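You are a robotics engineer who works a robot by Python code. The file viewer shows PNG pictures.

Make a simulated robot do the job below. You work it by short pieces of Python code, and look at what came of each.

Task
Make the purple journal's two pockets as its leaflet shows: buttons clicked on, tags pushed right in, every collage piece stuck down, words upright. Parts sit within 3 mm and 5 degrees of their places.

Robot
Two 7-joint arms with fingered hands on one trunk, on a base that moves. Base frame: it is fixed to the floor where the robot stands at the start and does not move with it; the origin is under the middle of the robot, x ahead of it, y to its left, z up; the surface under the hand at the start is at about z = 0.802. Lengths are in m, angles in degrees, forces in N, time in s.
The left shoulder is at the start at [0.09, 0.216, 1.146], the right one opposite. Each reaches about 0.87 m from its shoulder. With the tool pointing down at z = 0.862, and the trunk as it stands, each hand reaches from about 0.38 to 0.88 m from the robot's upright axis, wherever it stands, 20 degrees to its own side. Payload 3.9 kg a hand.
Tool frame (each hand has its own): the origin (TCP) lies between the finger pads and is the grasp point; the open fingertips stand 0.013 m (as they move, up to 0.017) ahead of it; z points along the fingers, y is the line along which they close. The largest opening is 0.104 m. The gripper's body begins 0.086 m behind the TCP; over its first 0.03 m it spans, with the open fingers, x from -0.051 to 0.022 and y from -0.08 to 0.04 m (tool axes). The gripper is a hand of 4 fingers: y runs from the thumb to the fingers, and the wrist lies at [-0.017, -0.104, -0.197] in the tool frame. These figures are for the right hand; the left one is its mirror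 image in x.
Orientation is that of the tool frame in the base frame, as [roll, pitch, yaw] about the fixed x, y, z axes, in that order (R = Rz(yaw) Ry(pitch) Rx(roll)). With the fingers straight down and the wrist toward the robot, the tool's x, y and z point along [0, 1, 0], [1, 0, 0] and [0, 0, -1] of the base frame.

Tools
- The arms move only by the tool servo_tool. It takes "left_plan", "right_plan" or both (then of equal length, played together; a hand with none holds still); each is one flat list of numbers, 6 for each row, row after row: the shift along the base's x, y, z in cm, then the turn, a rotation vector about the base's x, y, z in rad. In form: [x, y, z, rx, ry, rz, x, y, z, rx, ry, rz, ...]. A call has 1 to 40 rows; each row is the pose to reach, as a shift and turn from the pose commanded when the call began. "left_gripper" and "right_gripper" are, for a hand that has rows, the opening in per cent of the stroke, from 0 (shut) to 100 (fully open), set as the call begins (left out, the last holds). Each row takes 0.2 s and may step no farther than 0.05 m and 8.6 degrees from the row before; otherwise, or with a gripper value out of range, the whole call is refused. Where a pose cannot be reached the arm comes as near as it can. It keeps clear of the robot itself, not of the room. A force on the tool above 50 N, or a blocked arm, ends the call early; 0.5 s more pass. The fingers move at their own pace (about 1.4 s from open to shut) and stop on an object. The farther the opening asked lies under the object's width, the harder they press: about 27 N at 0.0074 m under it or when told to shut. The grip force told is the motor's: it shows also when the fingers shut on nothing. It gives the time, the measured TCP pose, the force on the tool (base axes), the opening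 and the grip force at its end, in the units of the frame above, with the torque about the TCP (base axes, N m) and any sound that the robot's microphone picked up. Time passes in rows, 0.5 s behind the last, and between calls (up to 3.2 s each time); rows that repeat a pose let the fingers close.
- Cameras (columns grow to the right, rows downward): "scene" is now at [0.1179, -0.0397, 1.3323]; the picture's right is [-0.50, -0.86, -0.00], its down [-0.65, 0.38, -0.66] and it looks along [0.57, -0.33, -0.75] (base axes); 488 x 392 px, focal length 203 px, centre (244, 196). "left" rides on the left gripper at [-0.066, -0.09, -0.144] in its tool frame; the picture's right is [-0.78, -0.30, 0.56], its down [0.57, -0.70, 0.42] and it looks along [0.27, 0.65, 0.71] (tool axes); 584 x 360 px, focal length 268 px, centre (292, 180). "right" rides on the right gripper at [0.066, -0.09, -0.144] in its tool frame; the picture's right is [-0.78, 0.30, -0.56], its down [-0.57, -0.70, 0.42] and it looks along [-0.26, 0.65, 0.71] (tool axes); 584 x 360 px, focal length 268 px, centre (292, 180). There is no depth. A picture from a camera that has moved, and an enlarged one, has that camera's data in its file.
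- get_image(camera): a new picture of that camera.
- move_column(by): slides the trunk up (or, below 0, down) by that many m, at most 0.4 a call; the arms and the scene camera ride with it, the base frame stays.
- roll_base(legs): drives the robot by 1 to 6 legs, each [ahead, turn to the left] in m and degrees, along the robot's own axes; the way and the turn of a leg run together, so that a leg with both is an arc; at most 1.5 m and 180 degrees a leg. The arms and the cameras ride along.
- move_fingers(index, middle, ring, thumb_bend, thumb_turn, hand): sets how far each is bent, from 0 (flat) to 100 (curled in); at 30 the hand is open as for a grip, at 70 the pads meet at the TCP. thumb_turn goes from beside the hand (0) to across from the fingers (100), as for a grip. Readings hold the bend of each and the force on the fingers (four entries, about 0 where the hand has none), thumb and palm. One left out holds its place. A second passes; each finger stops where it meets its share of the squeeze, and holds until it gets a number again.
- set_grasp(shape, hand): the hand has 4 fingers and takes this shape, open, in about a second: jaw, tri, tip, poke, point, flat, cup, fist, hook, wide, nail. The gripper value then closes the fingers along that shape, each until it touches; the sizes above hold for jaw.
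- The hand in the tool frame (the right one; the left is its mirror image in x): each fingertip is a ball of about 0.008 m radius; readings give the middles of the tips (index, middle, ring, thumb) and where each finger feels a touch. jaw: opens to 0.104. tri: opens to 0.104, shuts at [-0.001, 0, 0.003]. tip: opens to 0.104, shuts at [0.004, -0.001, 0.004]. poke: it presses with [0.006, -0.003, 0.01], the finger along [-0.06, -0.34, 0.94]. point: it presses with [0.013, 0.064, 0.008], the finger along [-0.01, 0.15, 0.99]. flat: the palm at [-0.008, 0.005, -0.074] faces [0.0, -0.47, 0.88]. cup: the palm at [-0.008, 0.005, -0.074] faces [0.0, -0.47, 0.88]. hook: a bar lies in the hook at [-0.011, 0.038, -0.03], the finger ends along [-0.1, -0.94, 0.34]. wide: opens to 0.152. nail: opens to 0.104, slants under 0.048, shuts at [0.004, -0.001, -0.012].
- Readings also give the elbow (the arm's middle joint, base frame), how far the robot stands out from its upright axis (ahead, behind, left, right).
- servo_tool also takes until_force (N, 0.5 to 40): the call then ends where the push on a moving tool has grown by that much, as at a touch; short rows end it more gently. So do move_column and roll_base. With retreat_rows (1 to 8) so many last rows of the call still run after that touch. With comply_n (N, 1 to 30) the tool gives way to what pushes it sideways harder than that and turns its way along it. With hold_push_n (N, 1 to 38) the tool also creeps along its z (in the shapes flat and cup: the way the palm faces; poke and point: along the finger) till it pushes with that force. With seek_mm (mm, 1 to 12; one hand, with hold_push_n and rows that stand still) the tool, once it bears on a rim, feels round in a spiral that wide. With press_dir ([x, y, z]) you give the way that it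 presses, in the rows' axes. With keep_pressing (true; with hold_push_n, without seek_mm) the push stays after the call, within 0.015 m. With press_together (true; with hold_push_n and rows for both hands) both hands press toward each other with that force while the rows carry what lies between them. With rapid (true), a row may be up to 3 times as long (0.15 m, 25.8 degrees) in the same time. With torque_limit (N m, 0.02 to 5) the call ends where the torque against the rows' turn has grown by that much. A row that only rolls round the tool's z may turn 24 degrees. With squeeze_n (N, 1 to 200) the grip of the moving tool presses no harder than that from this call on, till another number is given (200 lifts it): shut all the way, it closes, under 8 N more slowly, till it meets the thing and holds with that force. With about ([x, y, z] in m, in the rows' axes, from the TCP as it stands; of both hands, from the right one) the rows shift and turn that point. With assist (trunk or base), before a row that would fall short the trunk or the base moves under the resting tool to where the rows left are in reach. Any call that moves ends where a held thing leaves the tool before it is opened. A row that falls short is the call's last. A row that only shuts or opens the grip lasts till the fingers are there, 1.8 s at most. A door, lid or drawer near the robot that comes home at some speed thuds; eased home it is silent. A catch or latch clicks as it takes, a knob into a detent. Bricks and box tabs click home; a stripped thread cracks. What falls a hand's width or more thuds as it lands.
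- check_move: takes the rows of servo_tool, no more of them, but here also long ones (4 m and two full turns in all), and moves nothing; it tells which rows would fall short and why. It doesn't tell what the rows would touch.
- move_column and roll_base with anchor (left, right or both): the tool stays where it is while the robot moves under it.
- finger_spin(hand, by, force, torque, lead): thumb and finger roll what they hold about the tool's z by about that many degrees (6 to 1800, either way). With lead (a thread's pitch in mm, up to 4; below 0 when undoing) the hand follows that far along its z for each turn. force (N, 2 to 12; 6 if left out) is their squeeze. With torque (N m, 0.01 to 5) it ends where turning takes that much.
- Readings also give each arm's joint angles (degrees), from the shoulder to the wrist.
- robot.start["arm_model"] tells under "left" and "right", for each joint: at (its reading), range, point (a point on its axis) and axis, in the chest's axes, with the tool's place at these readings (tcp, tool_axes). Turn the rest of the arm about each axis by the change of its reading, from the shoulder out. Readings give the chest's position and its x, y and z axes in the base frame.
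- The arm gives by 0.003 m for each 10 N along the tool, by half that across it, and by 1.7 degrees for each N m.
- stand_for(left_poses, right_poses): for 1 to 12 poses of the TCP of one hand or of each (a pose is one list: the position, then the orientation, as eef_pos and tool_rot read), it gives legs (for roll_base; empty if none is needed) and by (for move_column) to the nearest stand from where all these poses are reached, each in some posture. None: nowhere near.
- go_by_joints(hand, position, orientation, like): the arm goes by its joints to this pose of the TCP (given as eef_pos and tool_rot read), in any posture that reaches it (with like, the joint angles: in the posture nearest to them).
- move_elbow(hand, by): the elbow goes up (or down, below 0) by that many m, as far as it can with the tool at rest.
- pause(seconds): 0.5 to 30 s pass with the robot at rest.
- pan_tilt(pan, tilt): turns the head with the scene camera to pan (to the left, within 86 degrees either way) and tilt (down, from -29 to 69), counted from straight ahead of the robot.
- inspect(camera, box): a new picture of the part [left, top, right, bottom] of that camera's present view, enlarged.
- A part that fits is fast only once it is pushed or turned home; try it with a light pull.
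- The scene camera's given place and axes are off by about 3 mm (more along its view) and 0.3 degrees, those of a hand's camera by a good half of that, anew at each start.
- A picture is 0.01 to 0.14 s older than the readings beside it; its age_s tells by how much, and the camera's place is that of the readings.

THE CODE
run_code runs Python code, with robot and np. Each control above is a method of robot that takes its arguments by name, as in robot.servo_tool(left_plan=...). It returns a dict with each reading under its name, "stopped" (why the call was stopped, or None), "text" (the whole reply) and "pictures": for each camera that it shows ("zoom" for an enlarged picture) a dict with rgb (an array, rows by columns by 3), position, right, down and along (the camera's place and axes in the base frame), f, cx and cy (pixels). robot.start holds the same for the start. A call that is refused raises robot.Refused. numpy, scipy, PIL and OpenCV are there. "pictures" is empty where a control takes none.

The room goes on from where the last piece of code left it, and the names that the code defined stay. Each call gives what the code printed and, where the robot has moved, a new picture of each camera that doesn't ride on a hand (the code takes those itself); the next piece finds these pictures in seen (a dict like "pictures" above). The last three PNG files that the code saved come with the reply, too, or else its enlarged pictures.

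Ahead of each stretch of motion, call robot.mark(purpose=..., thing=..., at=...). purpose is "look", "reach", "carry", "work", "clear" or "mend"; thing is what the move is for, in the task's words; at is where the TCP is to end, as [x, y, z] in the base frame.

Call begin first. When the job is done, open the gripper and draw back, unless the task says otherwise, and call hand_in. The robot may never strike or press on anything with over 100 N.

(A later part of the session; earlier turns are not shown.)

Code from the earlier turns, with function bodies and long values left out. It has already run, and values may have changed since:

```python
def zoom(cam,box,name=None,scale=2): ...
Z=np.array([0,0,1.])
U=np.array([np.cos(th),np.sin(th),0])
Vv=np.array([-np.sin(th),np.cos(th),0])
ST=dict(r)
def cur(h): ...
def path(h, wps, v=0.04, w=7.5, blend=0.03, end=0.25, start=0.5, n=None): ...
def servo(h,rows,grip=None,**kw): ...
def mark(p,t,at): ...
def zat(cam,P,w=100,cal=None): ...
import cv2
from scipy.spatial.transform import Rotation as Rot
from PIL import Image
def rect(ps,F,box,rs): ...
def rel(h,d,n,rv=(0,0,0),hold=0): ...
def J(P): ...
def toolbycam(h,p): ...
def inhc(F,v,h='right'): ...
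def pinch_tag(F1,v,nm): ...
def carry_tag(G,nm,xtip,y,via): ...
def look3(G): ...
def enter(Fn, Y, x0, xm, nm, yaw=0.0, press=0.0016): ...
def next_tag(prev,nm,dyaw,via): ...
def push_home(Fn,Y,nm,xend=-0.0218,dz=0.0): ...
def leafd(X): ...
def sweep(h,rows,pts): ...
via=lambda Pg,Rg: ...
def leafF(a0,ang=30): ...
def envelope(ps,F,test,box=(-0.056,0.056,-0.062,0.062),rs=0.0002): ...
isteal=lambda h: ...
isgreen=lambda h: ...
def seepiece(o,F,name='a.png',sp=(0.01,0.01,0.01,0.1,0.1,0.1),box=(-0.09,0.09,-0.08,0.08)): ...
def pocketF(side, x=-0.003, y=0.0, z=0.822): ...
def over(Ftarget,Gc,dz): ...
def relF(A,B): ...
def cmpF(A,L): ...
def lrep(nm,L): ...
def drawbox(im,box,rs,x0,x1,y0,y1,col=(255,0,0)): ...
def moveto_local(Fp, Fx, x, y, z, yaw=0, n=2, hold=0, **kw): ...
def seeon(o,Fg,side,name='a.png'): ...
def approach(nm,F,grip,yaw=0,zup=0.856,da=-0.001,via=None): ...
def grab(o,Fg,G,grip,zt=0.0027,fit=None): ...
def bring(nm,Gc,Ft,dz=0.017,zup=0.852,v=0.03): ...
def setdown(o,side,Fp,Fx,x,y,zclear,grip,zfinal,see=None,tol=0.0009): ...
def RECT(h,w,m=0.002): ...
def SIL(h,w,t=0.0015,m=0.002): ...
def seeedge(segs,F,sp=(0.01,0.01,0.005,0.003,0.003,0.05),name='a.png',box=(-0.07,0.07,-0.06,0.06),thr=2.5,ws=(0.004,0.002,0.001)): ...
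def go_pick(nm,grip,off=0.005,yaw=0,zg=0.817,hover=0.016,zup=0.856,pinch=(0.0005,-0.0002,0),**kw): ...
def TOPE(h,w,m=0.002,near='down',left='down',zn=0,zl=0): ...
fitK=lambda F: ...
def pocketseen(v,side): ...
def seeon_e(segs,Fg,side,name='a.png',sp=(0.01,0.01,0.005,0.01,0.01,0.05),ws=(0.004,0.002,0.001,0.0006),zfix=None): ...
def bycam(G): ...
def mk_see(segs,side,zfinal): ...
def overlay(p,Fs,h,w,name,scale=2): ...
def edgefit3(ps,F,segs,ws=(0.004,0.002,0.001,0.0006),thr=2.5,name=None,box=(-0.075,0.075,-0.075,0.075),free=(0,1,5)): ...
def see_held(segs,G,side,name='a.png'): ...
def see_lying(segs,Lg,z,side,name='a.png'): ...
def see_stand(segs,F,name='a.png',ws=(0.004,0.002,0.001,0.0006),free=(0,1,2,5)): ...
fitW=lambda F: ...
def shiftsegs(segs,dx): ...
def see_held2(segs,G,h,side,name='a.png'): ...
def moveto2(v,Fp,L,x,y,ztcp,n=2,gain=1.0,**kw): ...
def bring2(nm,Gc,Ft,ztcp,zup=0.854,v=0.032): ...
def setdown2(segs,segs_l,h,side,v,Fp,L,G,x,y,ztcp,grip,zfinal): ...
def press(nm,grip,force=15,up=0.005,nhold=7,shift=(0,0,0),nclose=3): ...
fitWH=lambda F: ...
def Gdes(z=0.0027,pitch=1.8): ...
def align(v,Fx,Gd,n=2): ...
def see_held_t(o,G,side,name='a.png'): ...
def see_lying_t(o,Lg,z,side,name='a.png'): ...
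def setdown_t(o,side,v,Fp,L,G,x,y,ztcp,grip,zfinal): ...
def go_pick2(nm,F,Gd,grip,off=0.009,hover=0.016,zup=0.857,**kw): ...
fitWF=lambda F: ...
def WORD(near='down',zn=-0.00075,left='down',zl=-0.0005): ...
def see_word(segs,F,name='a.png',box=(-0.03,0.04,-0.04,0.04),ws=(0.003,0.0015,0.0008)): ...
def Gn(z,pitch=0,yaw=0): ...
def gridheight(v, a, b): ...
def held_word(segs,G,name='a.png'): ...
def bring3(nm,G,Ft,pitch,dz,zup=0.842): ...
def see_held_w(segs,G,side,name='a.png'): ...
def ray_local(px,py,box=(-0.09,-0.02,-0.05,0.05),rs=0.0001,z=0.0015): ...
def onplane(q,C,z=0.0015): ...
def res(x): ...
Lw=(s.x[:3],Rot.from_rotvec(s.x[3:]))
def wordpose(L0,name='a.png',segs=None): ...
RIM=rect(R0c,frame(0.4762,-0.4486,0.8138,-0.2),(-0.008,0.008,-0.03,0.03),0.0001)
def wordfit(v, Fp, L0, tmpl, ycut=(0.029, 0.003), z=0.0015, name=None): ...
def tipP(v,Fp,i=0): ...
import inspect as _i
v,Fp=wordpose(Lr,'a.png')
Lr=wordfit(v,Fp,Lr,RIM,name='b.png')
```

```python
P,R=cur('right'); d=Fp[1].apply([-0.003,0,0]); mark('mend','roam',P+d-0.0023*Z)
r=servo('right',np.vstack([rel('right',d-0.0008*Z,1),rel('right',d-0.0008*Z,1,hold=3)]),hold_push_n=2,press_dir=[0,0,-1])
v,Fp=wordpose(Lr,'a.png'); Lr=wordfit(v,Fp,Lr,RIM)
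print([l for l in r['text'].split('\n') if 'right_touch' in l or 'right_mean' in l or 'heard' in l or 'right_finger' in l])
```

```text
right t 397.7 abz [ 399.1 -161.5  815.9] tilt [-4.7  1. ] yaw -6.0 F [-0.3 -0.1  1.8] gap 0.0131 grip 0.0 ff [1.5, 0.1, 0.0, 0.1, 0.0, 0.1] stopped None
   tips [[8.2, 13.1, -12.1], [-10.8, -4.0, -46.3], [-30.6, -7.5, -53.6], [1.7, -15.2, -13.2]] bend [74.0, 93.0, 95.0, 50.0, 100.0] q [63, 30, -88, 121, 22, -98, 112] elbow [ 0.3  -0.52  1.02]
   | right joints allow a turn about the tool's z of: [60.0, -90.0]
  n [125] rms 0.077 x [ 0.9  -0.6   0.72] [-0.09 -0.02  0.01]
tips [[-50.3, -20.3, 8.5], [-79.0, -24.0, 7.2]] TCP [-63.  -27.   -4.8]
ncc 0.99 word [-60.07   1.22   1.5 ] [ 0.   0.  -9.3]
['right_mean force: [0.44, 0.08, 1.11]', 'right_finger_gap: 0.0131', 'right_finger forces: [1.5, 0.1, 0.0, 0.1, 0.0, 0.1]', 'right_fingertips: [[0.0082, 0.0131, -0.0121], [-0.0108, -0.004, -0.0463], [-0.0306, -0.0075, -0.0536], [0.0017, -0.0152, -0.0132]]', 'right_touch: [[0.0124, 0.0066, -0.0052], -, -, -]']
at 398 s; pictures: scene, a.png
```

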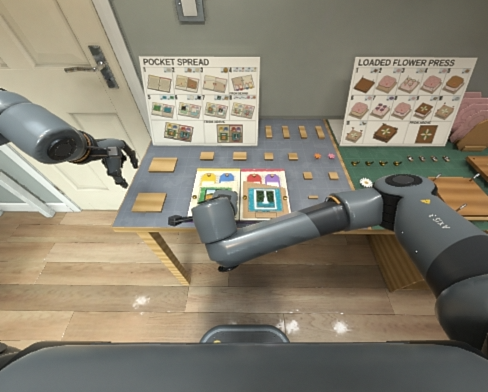

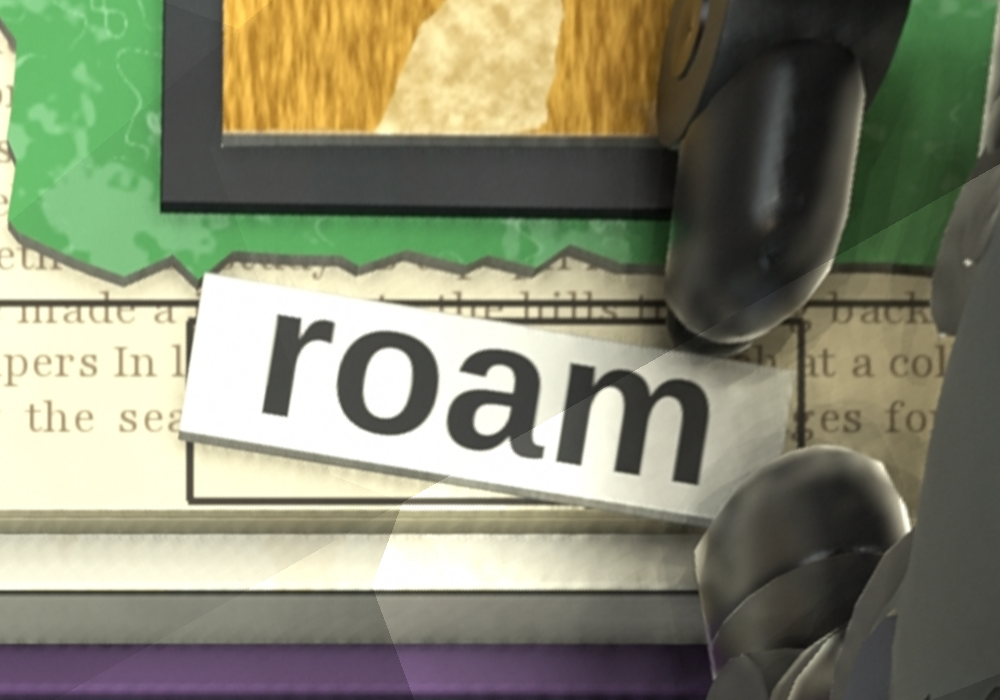

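```python
T=toolbycam('right',v[0])
def inP(t): return relF(Fp,(T[0]+T[1].apply(t),T[1]))[0]
c=inP([0.0124,0.0066,-0.0052]); print(np.round(c*1000,1), 'in word frame', np.round(Lr[1].inv().apply(c-Lr[0])*1000,1))
Image.fromarray(rect(v,(Fp[0]+0.0015*Z,Fp[1]),(-0.075,-0.04,-0.045,-0.005),0.00004)).save('a.png')
print(ST['right_fingertips'])
```

```text
[-55.7 -15.4   1.2] in word frame [  7.  -15.7  -0.3]
[[0.0082, 0.0131, -0.0121], [-0.0108, -0.004, -0.0463], [-0.0306, -0.0075, -0.0536], [0.0017, -0.0152, -0.0132]]
at 398 s; pictures: a.png
```

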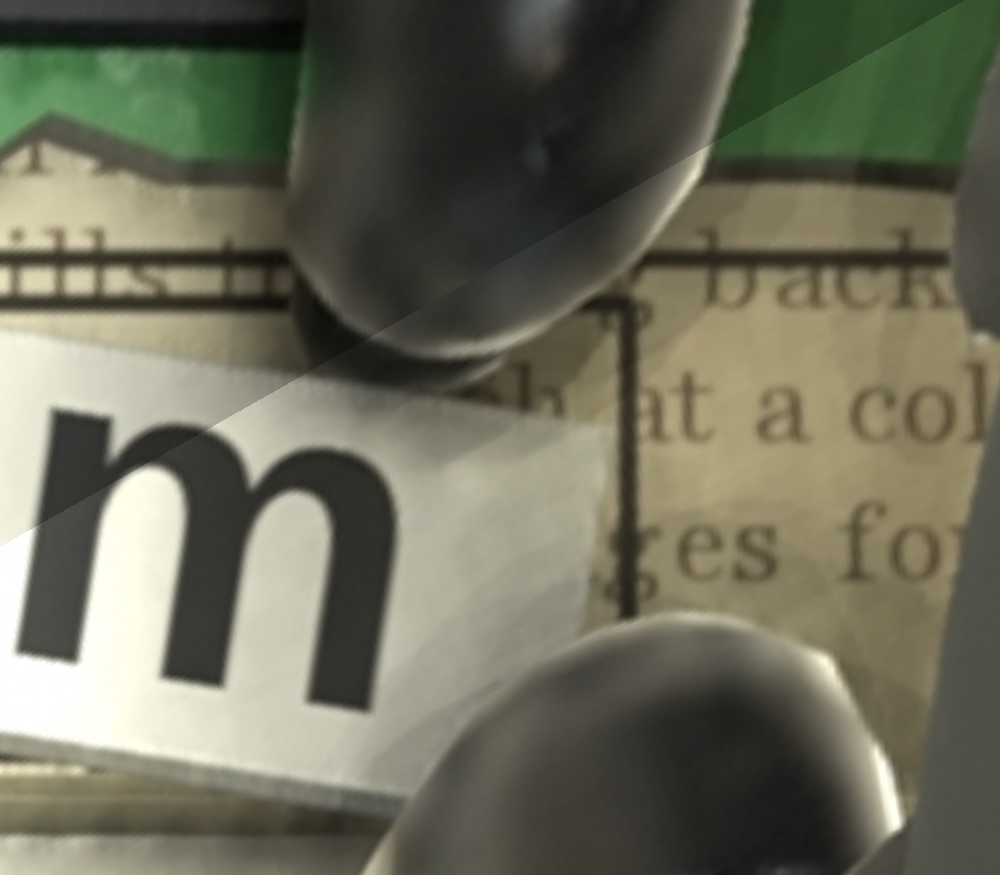

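```python
P,R=cur('right'); c=R.apply(ST['right_fingertips'][3]); ex=Fp[1].apply([1,0,0]); ey=Fp[1].apply([0,1,0])
rv=-np.radians(3.5)*ey; d0=c-Rot.from_rotvec(rv).apply(c)+0.0005*Z
mark('mend','roam',P+d0+0.004*ex)
rows=np.array([np.r_[(d0+k*ex)*100,rv] for k in (0.0005,0.0015,0.0025,0.0035)])
r=servo('right',rows,until_force=1.5)
v,Fp=wordpose(Lr,'a.png'); Lr=wordfit(v,Fp,Lr,RIM)
def tch(r): print([l for l in r['text'].split('\n') if 'right_touch' in l or 'right_mean' in l or 'heard' in l])
tch(r)
```

```text
right t 399.1 abz [ 401.6 -160.5  816.4] tilt [-8.3  1.2] yaw -5.9 F [-2.1  0.4  0.4] gap 0.0131 grip 0.1 ff [0.1, 0.0, 0.0, 0.1, 1.8, 0.1] stopped stopped in row 4 (right hand): the force on the tool changed by as much as was asked; the commanded pose now lies on the row's line, as far along as the tool got
   tips [[7.5, 13.1, -10.7], [-10.8, -4.0, -46.3], [-30.6, -7.5, -53.6], [0.3, -16.2, -12.9]] bend [73.0, 93.0, 95.0, 50.0, 100.0] q [64, 29, -90, 121, 18, -99, 114] elbow [ 0.3  -0.52  1.02]
   | right joints allow a turn about the tool's z of: [50.0, -190.0]
   | stopped in row 4 (right hand): the force on the tool changed by as much as was asked; the commanded pose now lies on the row's line, as far along as the tool got
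  n [116] rms 0.083 x [ 0.25 -0.96  0.52] [-0.04 -0.05 -0.06]
tips [[-48.8, -20.7, 9.0], [-78.6, -25.0, 6.7]] TCP [-60.8 -26.7  -3.7]
ncc 0.99 word [-60.17   1.24   1.5 ] [ 0.  0. -9.]
['right_touch: [-, -, -, [-0.0005, -0.011, -0.0057]]']
at 399 s; pictures: scene, a.png
```

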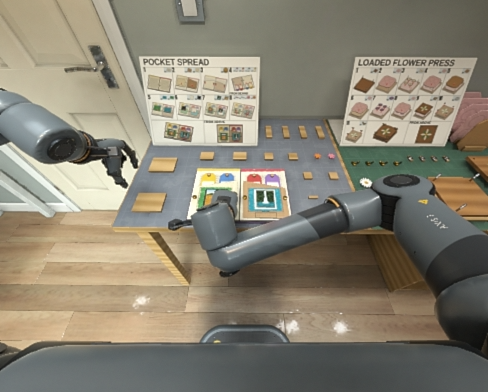

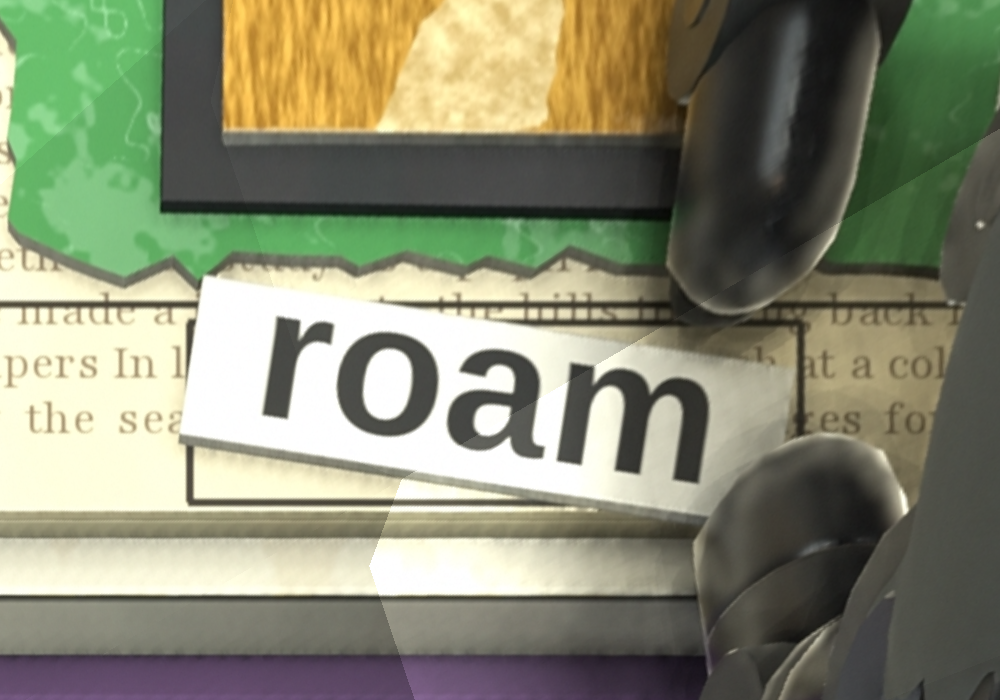

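```python
T=toolbycam('right',v[0])
c=inP([-0.0005,-0.011,-0.0057]); print(np.round(c*1000,1), 'in word frame', np.round(Lr[1].inv().apply(c-Lr[0])*1000,1))
pl=robot.get_image(camera='left')['pictures']['left']; Image.fromarray(pl['rgb']).resize((1168,720),Image.LANCZOS).save('a.png')
Image.fromarray(rect(v,(Fp[0]+0.0015*Z,Fp[1]),(-0.085,-0.05,-0.045,-0.005),0.00004)).save('b.png')
```

```text
[-72.5 -26.2   0.3] in word frame [ -7.9 -29.1  -1.2]
at 399 s; pictures: a.png, b.png
```

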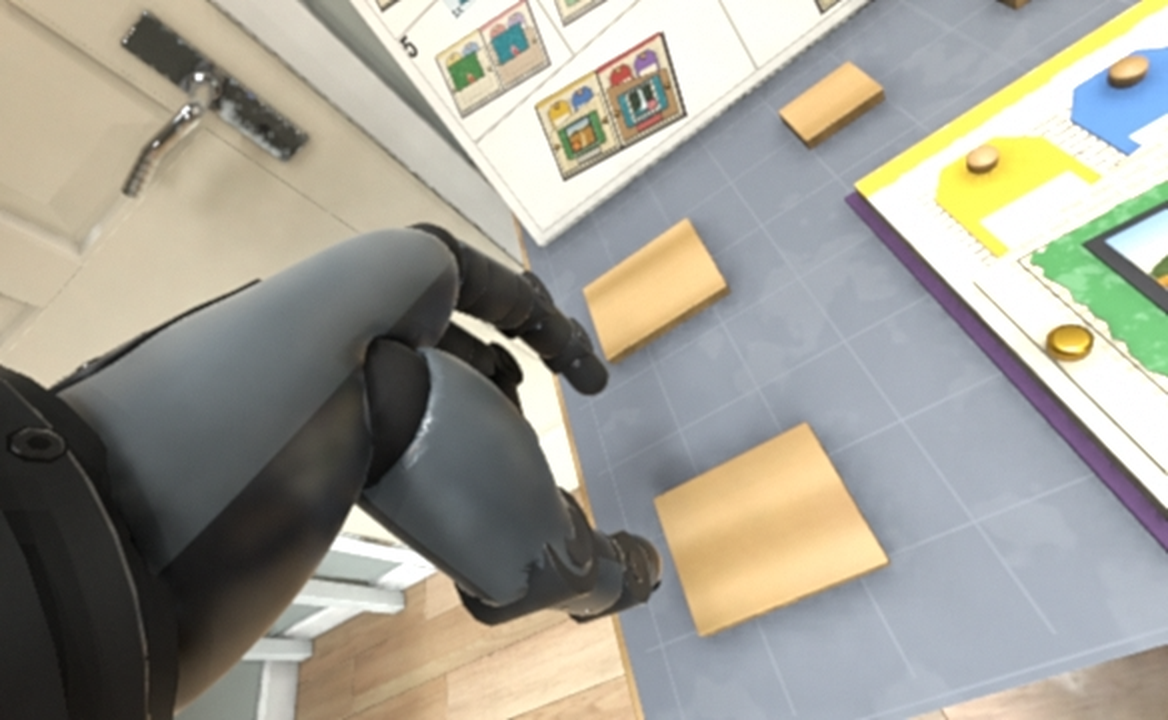

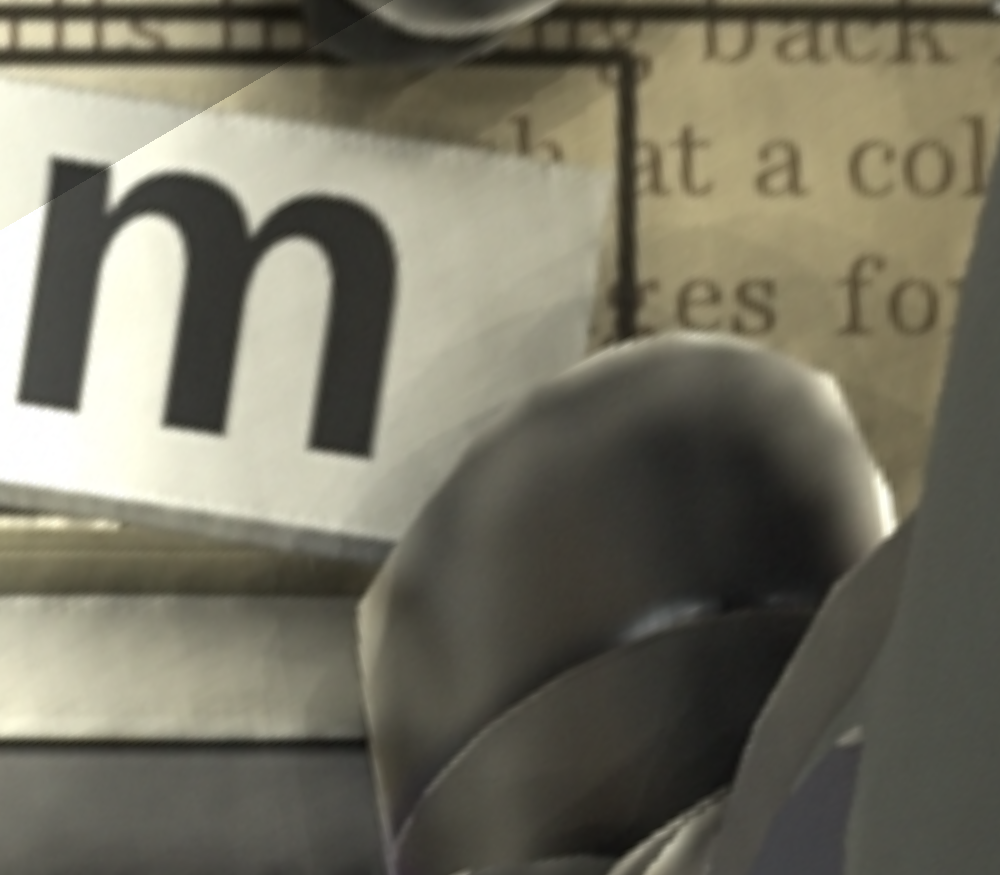

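```python
p=zoom('scene',[135,52,265,152]); Image.fromarray(p['rgb']).resize((p['rgb'].shape[1]*3,p['rgb'].shape[0]*3),Image.LANCZOS).save('a.png')
p=zoom('scene',[195,92,262,122]); print(p['rgb'].shape); Image.fromarray(p['rgb']).resize((p['rgb'].shape[1]*3,p['rgb'].shape[0]*3),Image.LANCZOS).save('b.png')
import os; print([f for f in os.listdir('.') if f.endswith('.png')])
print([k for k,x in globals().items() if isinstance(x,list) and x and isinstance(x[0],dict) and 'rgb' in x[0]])
```

```text
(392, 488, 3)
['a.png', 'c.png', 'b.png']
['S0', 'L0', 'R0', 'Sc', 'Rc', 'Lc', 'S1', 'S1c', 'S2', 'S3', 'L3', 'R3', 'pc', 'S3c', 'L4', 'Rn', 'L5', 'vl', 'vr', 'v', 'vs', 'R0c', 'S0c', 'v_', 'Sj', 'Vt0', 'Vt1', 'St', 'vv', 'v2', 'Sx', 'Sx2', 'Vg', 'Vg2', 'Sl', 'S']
at 399 s; pictures: a.png, b.png
```

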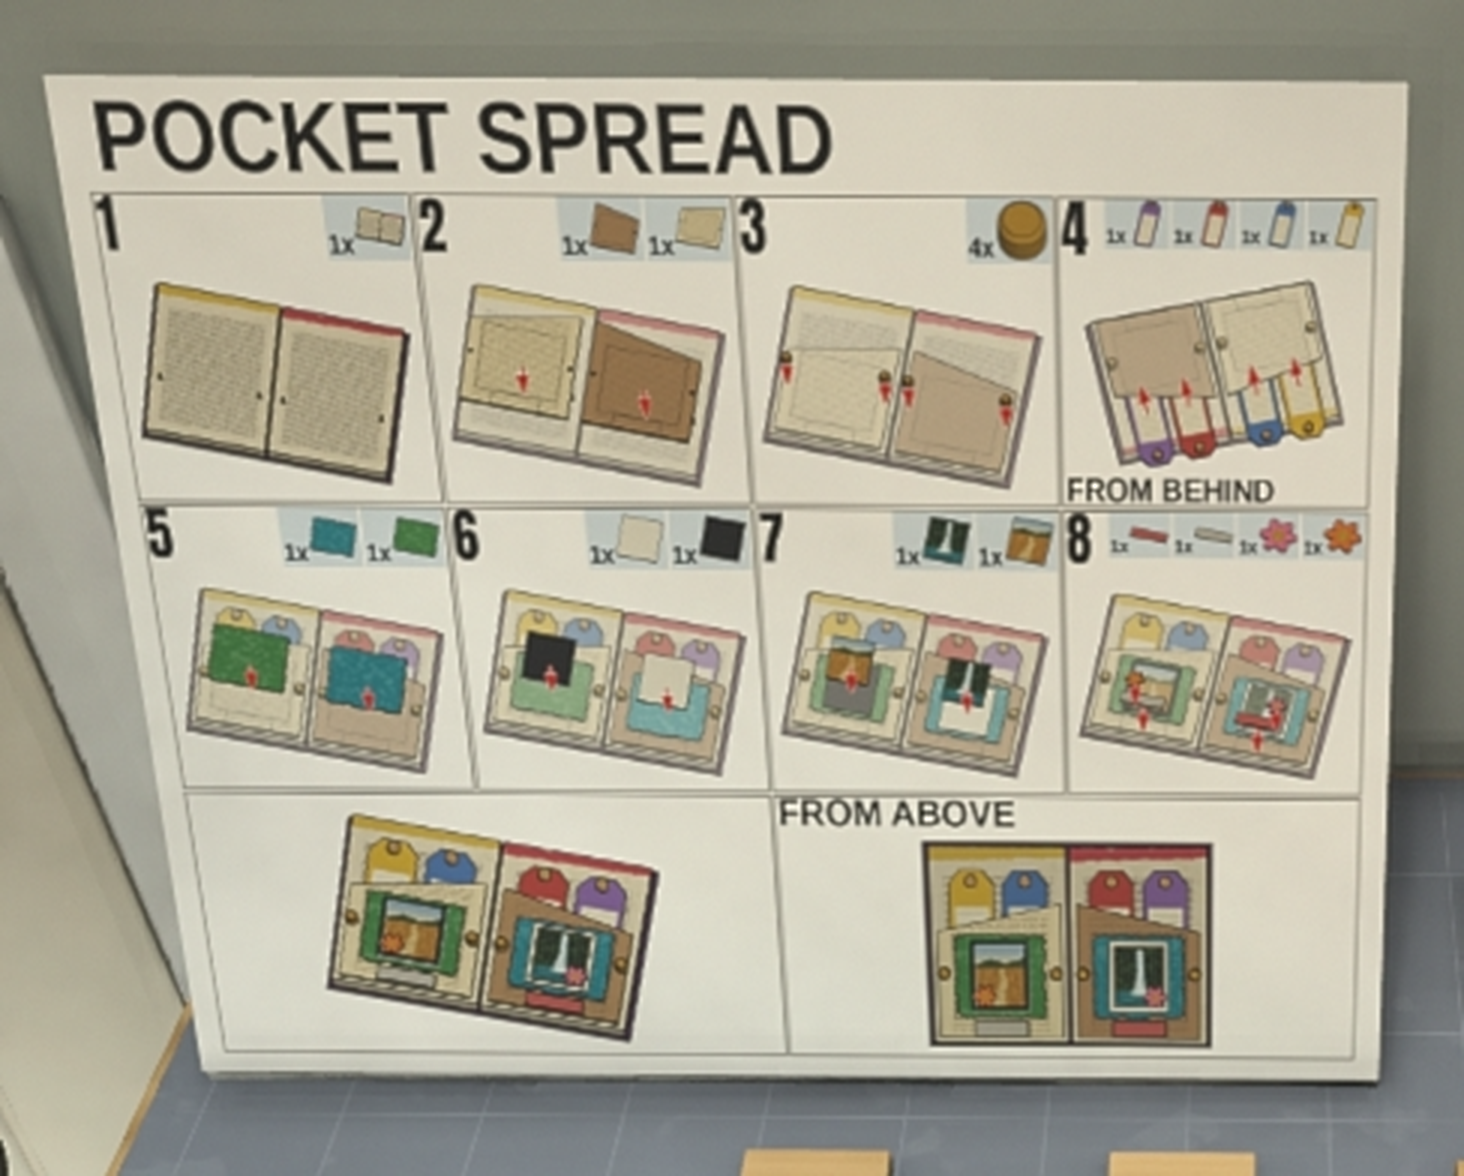

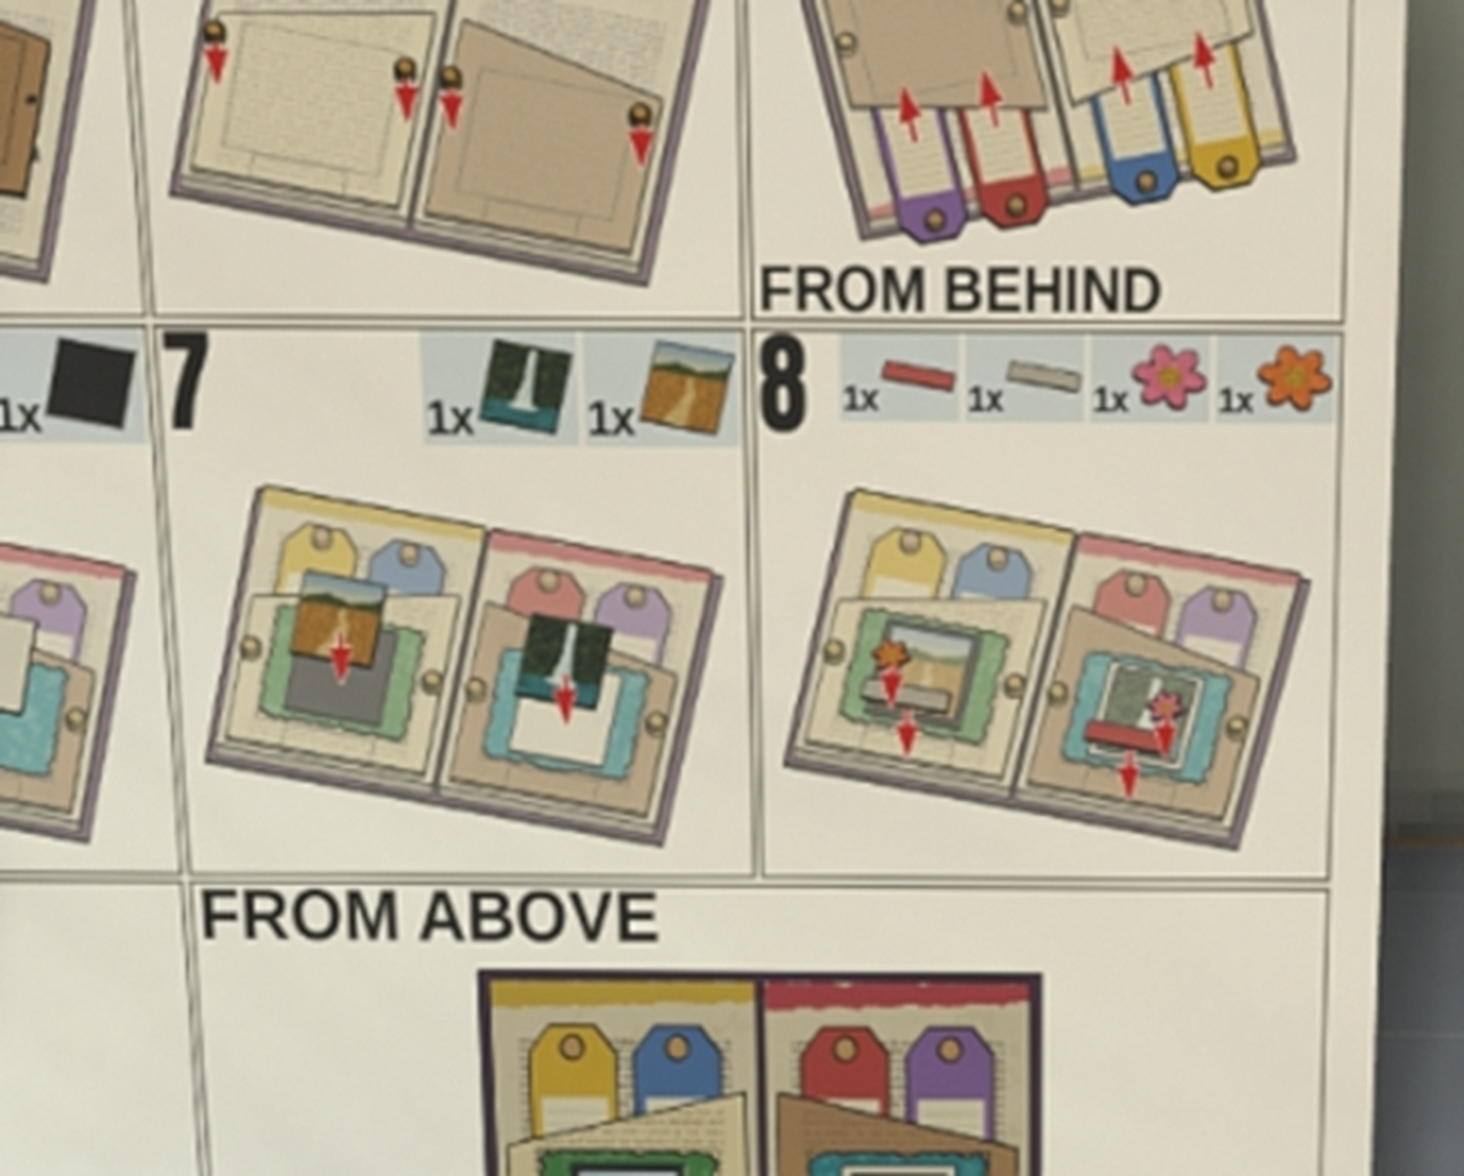

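```python
P,R=cur('right'); mark('mend','roam',P+0.004*ex)
r=servo('right',rel('right',0.004*ex,5),until_force=3.0)
v,Fp=wordpose(Lr,'a.png'); Lr=wordfit(v,Fp,Lr,RIM); tch(r)
```

```text
right t 400.9 abz [ 402.8 -161.6  815.8] tilt [-8.2  1.2] yaw -5.8 F [ 0.4  0.3 -0.2] gap 0.0127 grip 0.1 ff [0.0, 0.1, 0.1, 0.0, 0.2, 0.0] stopped stopped in row 5 (right hand): the force on the tool changed by as much as was asked; the commanded pose now lies on the row's line, as far along as the tool got
   tips [[7.5, 13.1, -10.7], [-10.8, -4.0, -46.3], [-30.6, -7.5, -53.6], [1.4, -12.6, -14.2]] bend [73.0, 93.0, 95.0, 50.0, 100.0] q [64, 29, -90, 120, 18, -99, 114] elbow [ 0.3  -0.52  1.02]
   | right joints allow a turn about the tool's z of: [50.0, -190.0]
   | stopped in row 5 (right hand): the force on the tool changed by as much as was asked; the commanded pose now lies on the row's line, as far along as the tool got
  n [102] rms 0.08 x [ 1.72 -0.98  0.17] [ 0.04  0.04 -0.17]
tips [[-48.0, -20.9, 9.2], [-74.4, -24.5, 8.8]] TCP [-60.  -26.9  -3.5]
ncc 0.94 word [-57.4    1.76   1.5 ] [ 0.   0.  -5.5]
[]
at 401 s; pictures: scene, a.png
```

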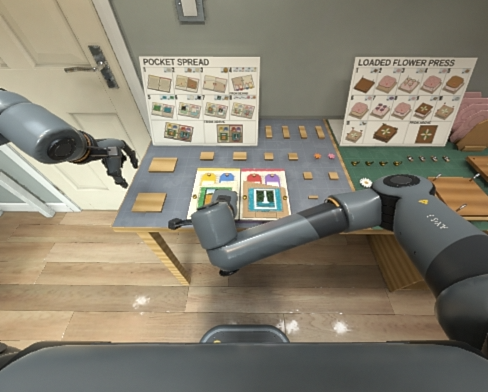

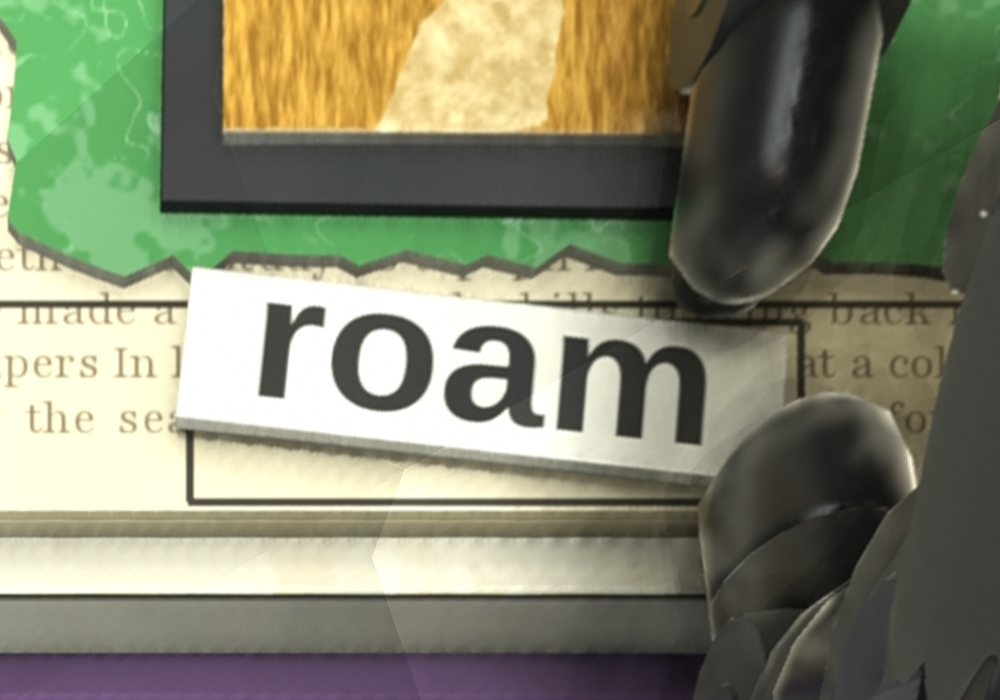

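```python
Image.fromarray(rect(v,(Fp[0],Fp[1]),(-0.08,-0.04,-0.04,0.04),0.00006)).save('b.png')
```

```text
at 401 s; pictures: b.png
```

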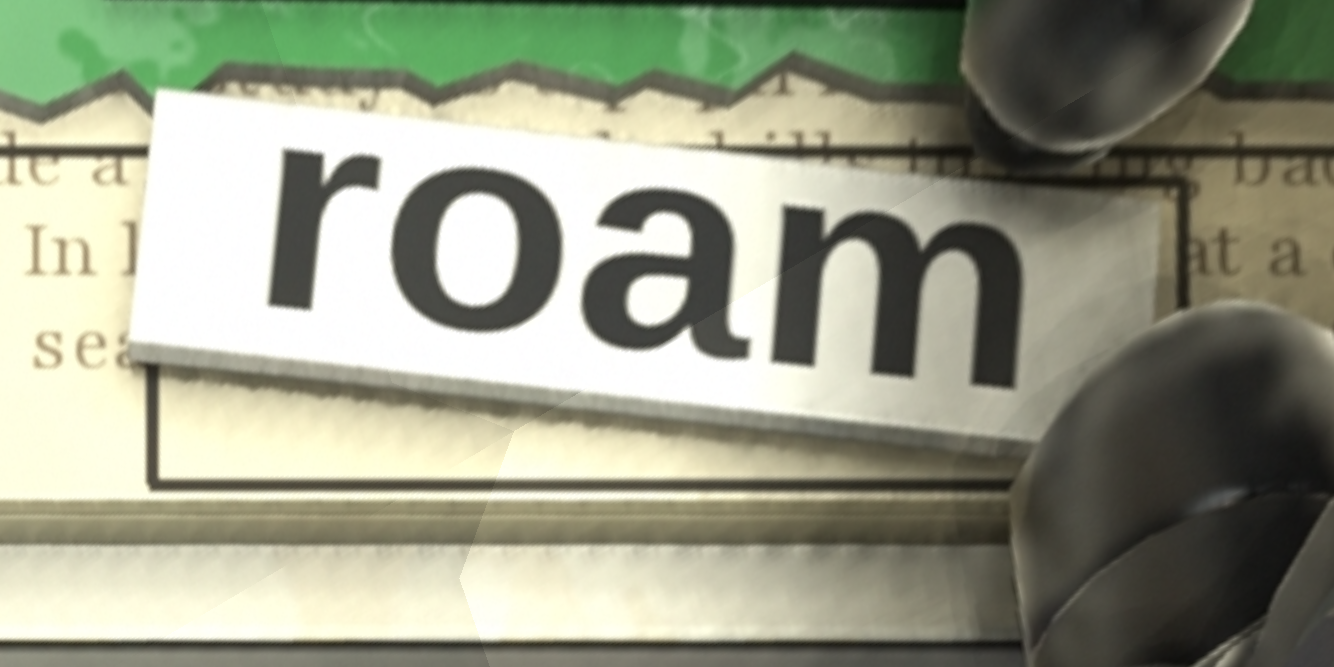

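```python
from scipy.optimize import minimize
def wordfit6(v,Fp,L0,tmpl,ycut=(0.029,-0.018),free_roll=False,p0=8.0,name=None,floor=0.0):
    c0=int((0.03-ycut[0])/0.0001); c1=int((0.03-ycut[1])/0.0001)
    hp=lambda a:a-cv2.GaussianBlur(a,(0,0),20)
    t=hp(tmpl[8:-8,c0:c1].mean(2).astype(np.float32)); t/=np.linalg.norm(t)
    def mk(p):
        Rw=Rot.from_euler('xyz',[p[4] if free_roll else 0,p[3],p[2]],degrees=True)
        zb=Rw.apply([[sx*0.008,sy*0.03,-0.0015] for sx in (1,-1) for sy in (1,-1)])[:,2].min()
        return (np.array([p[0]/1000,p[1]/1000,floor-zb]),Rw)
    def cost(p):
        im=rect(v,cmpF(Fp,mk(p)),(-0.008,0.008,-0.03,0.03),0.0001)[8:8+t.shape[0],c0:c1].mean(2).astype(np.float32); im=hp(im)
        return -float((im*t).sum()/np.linalg.norm(im))
    x0=np.array([L0[0][0]*1000,L0[0][1]*1000,L0[1].as_euler('xyz',degrees=True)[2],p0]+([0.] if free_roll else []))
    sim=np.vstack([x0]+[x0+np.eye(len(x0))[i]*[0.7,0.5,0.7,3,1][i] for i in range(len(x0))])
    o=minimize(cost,x0,method='Nelder-Mead',options=dict(initial_simplex=sim,xatol=0.02,fatol=1e-5,maxfev=400)); L=mk(o.x); print('ncc %.3f'%-o.fun,end=' '); lrep('word',L)
    if name: Image.fromarray(rect(v,cmpF(Fp,L),(-0.014,0.014,-0.036,0.036),0.00007)).save(name)
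    return L
L6=wordfit6(v,Fp,(Lr[0]-[0.0007,0,0],Lr[1]),RIM,name='a.png'); L7=wordfit6(v,Fp,L6,RIM,free_roll=True)
print(np.round((L6[0]+L6[1].apply([[0.008,0.03,0],[0.008,-0.03,0],[-0.008,-0.03,0],[-0.008,0.03,0]]))*1000,1))
```

```text
ncc 0.992 word [-58.02   1.87   2.11] [ 0.    4.39 -6.44]
ncc 0.992 word [-58.02   1.87   2.12] [ 0.01  4.4  -6.42]
[[-46.7  30.8   1.5]
 [-53.5 -28.8   1.5]
 [-69.3 -27.    2.7]
 [-62.6  32.6   2.7]]
at 401 s; pictures: a.png
```

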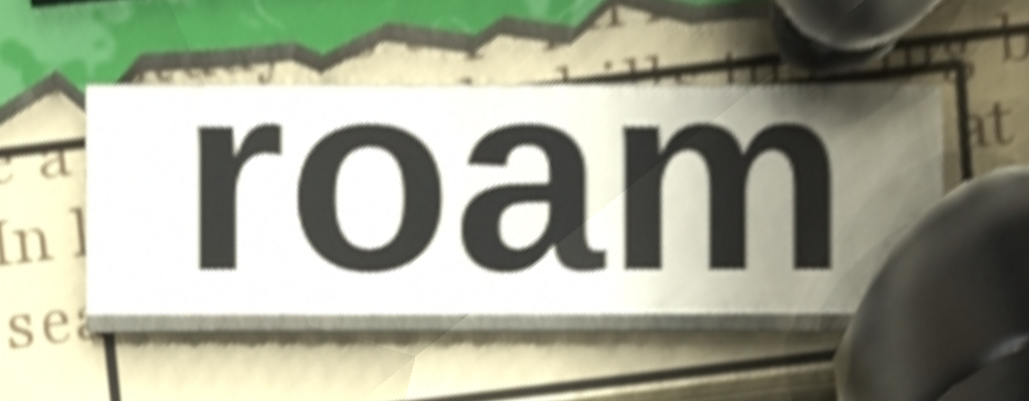

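```python
P,R=cur('right'); c=R.apply(ST['right_fingertips'][3]); ex=Fp[1].apply([1,0,0]); ey=Fp[1].apply([0,1,0])
def abt(c,deg,d):
    rv=np.radians(deg)*ey; return np.r_[(c-Rot.from_rotvec(rv).apply(c)+d)*100,rv]
rows=np.array([abt(c,a,f*ex-s*ey+0.0002*Z) for a,f,s in ((-3.5,0.0005,0),(-6.5,0.002,0.0005),(-6.5,0.004,0.0015),(-6.5,0.0058,0.003))])
mark('mend','roam',P+rows[-1,:3]/100)
r=servo('right',rows,until_force=1.2)
v,Fp=wordpose(Lr,'a.png'); L6=wordfit6(v,Fp,(np.array([-0.0555,0.001,0]),Rot.from_euler('z',-1.5,degrees=True)),RIM,p0=5); tch(r)
```

```text
right t 402.0 abz [ 402.8 -161.5  816.2] tilt [-8.9  1.3] yaw -5.8 F [-0.5  0.8  0.3] gap 0.0126 grip 0.1 ff [0.0, 0.0, 0.0, 0.0, 0.2, 0.1] stopped stopped in row 2 (right hand): the force on the tool changed by as much as was asked; the commanded pose now lies on the row's line, as far along as the tool got
   tips [[7.5, 13.1, -10.7], [-10.8, -4.0, -46.3], [-30.6, -7.5, -53.6], [0.1, -16.9, -13.0]] bend [73.0, 93.0, 95.0, 50.0, 100.0] q [63, 29, -90, 120, 17, -99, 114] elbow [ 0.3  -0.52  1.02]
   | right joints allow a turn about the tool's z of: [50.0, -190.0]
   | stopped in row 2 (right hand): the force on the tool changed by as much as was asked; the commanded pose now lies on the row's line, as far along as the tool got
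  n [108] rms 0.079 x [ 1.59 -0.71 -0.37] [0.   0.01 0.08]
tips [[-47.4, -20.4, 9.4], [-78.0, -24.8, 6.8]] TCP [-59.4 -26.4  -3.4]
ncc 0.993 word [-58.76   1.8    1.51] [ 0.   -0.05 -7.81]
[]
at 402 s; pictures: scene, a.png
```

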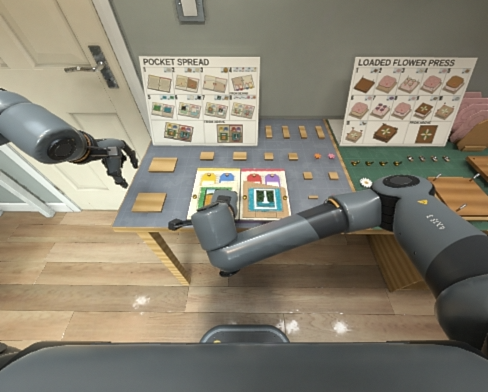

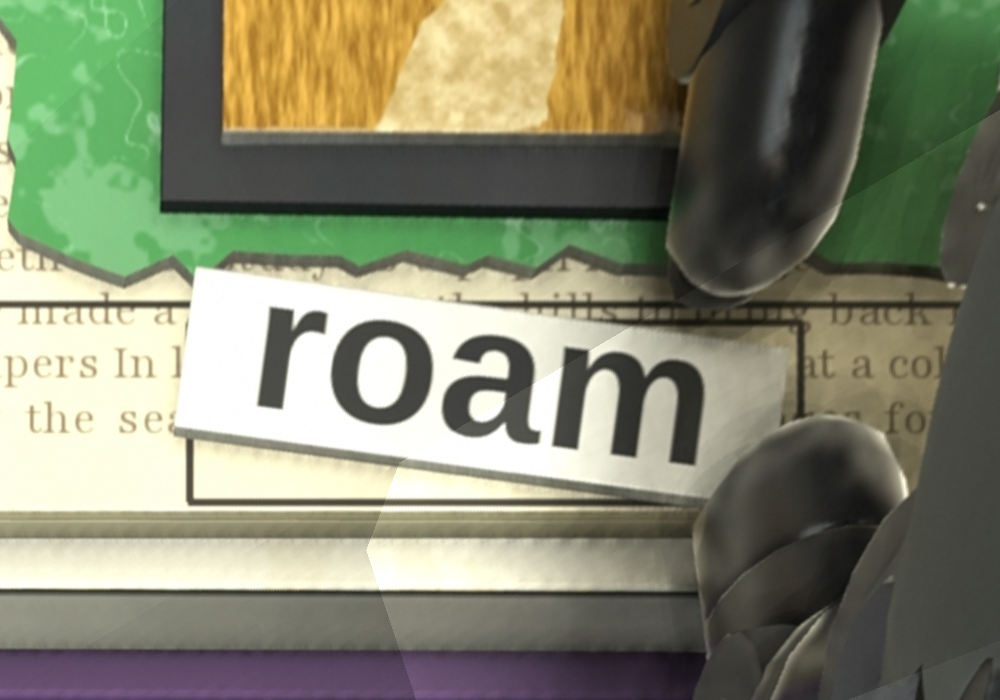

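```python
P,R=cur('right'); T=toolbycam('right',v[0])
def Wp(x,y,z): return Fp[0]+Fp[1].apply([x,y,z])
tipo=np.array([0.0,-0.035,0.002]); Pg=Wp(-0.078,-0.023,0.0125)-R.apply(tipo)+(P-T[0])
print(np.round((Pg-P)*1000,1)); mark('mend','roam',Pg)
servo('right',rel('right',[0,0,0.016],1))
P,R=cur('right'); r=servo('right',path('right',[(Pg+0.002*Z,None),(Pg,None)],n=3),grip=52)
v,Fp=wordpose(Lr,'a.png'); Lr=wordfit(v,Fp,L6,RIM)
```

```text
[15.3 -2.3 23.2]
right t 402.7 abz [ 402.7 -160.7  832.3] tilt [-8.9  1.4] yaw -5.8 F [-0.2  0.4 -0.6] gap 0.0126 grip 0.1 ff [0.0, 0.1, 0.0, 0.1, 0.0, 0.1] stopped None
   tips [[7.5, 13.1, -10.7], [-10.8, -4.0, -46.3], [-30.6, -7.5, -53.6], [-0.3, -15.5, -13.3]] bend [73.0, 93.0, 95.0, 50.0, 100.0] q [64, 29, -88, 122, 18, -100, 113] elbow [ 0.3  -0.51  1.02]
   | right joints allow a turn about the tool's z of: [50.0, -100.0]
right t 403.7 abz [ 418.7 -162.3  840.2] tilt [-9.   1.2] yaw -5.9 F [-0.5  0.   0.8] gap 0.0545 grip 0.1 ff [0.0, 0.0, 0.0, 0.1, 0.1, 0.0] stopped None
   tips [[10.3, 33.8, -7.2], [-10.8, -4.0, -46.3], [-30.6, -7.5, -53.6], [-0.6, -35.9, -9.2]] bend [56.0, 93.0, 95.0, 40.0, 100.0] q [65, 30, -87, 121, 20, -99, 111] elbow [ 0.3  -0.52  1.03]
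   | right joints allow a turn about the tool's z of: [60.0, -90.0]
  n [149] rms 0.087 x [-1.12 -1.5  -0.31] [0.   0.12 0.2 ]
tips [[-10.5, -20.2, 32.8], [-80.4, -24.1, 23.6]] TCP [-43.6 -27.   20.1]
ncc 0.17 word [-56.26   1.09   1.5 ] [  0.     0.   -15.61]
at 404 s; pictures: scene, a.png
```

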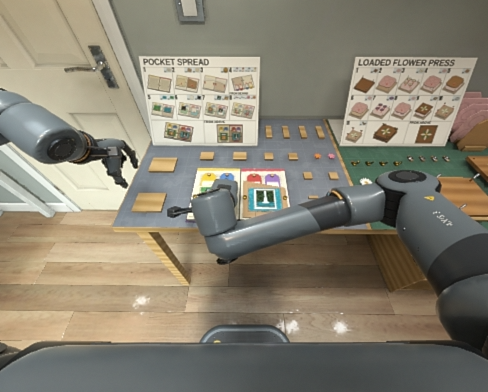

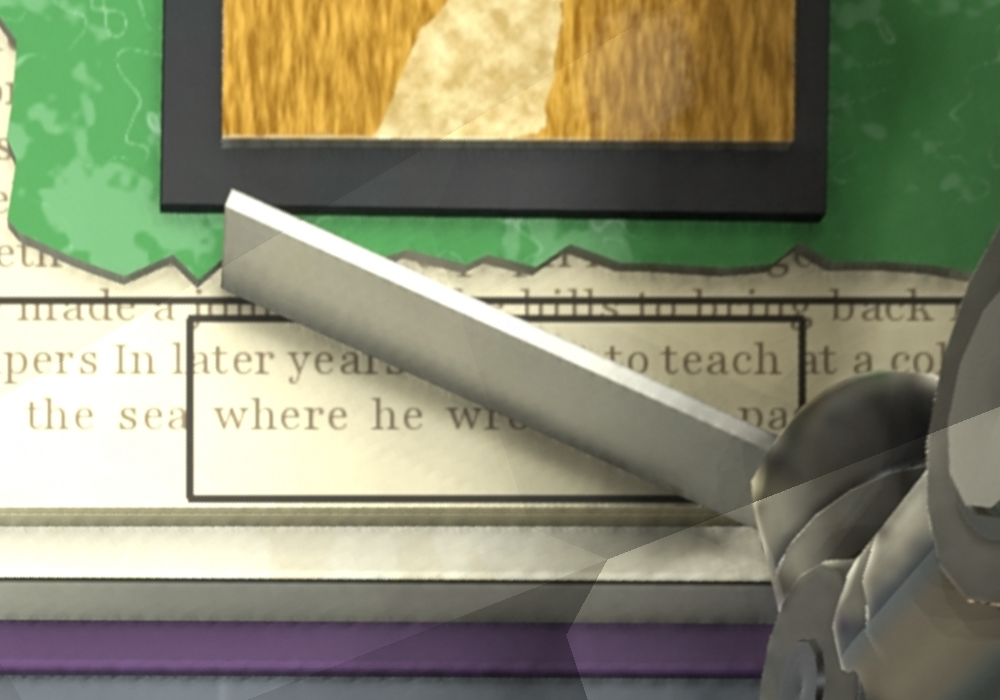

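```python
pr=robot.get_image(camera='right')['pictures']['right']; Image.fromarray(pr['rgb']).resize((1168,720),Image.LANCZOS).save('a.png')
p=zat('right',Wp(-0.062,-0.012,0.008),w=150); Image.fromarray(p['rgb']).resize((1168,720),Image.LANCZOS).save('b.png'); pz=p
p=zat('scene',Wp(-0.06,0,0.0),w=70); Image.fromarray(p['rgb']).resize((976,784),Image.LANCZOS).save('c.png')
print(relF(Fp,(np.array(pz['position']),Rot.identity()))[0]*1000)
```

```text
[-146.3238326    43.85111449  148.71650722]
at 404 s; pictures: a.png, b.png, c.png
```

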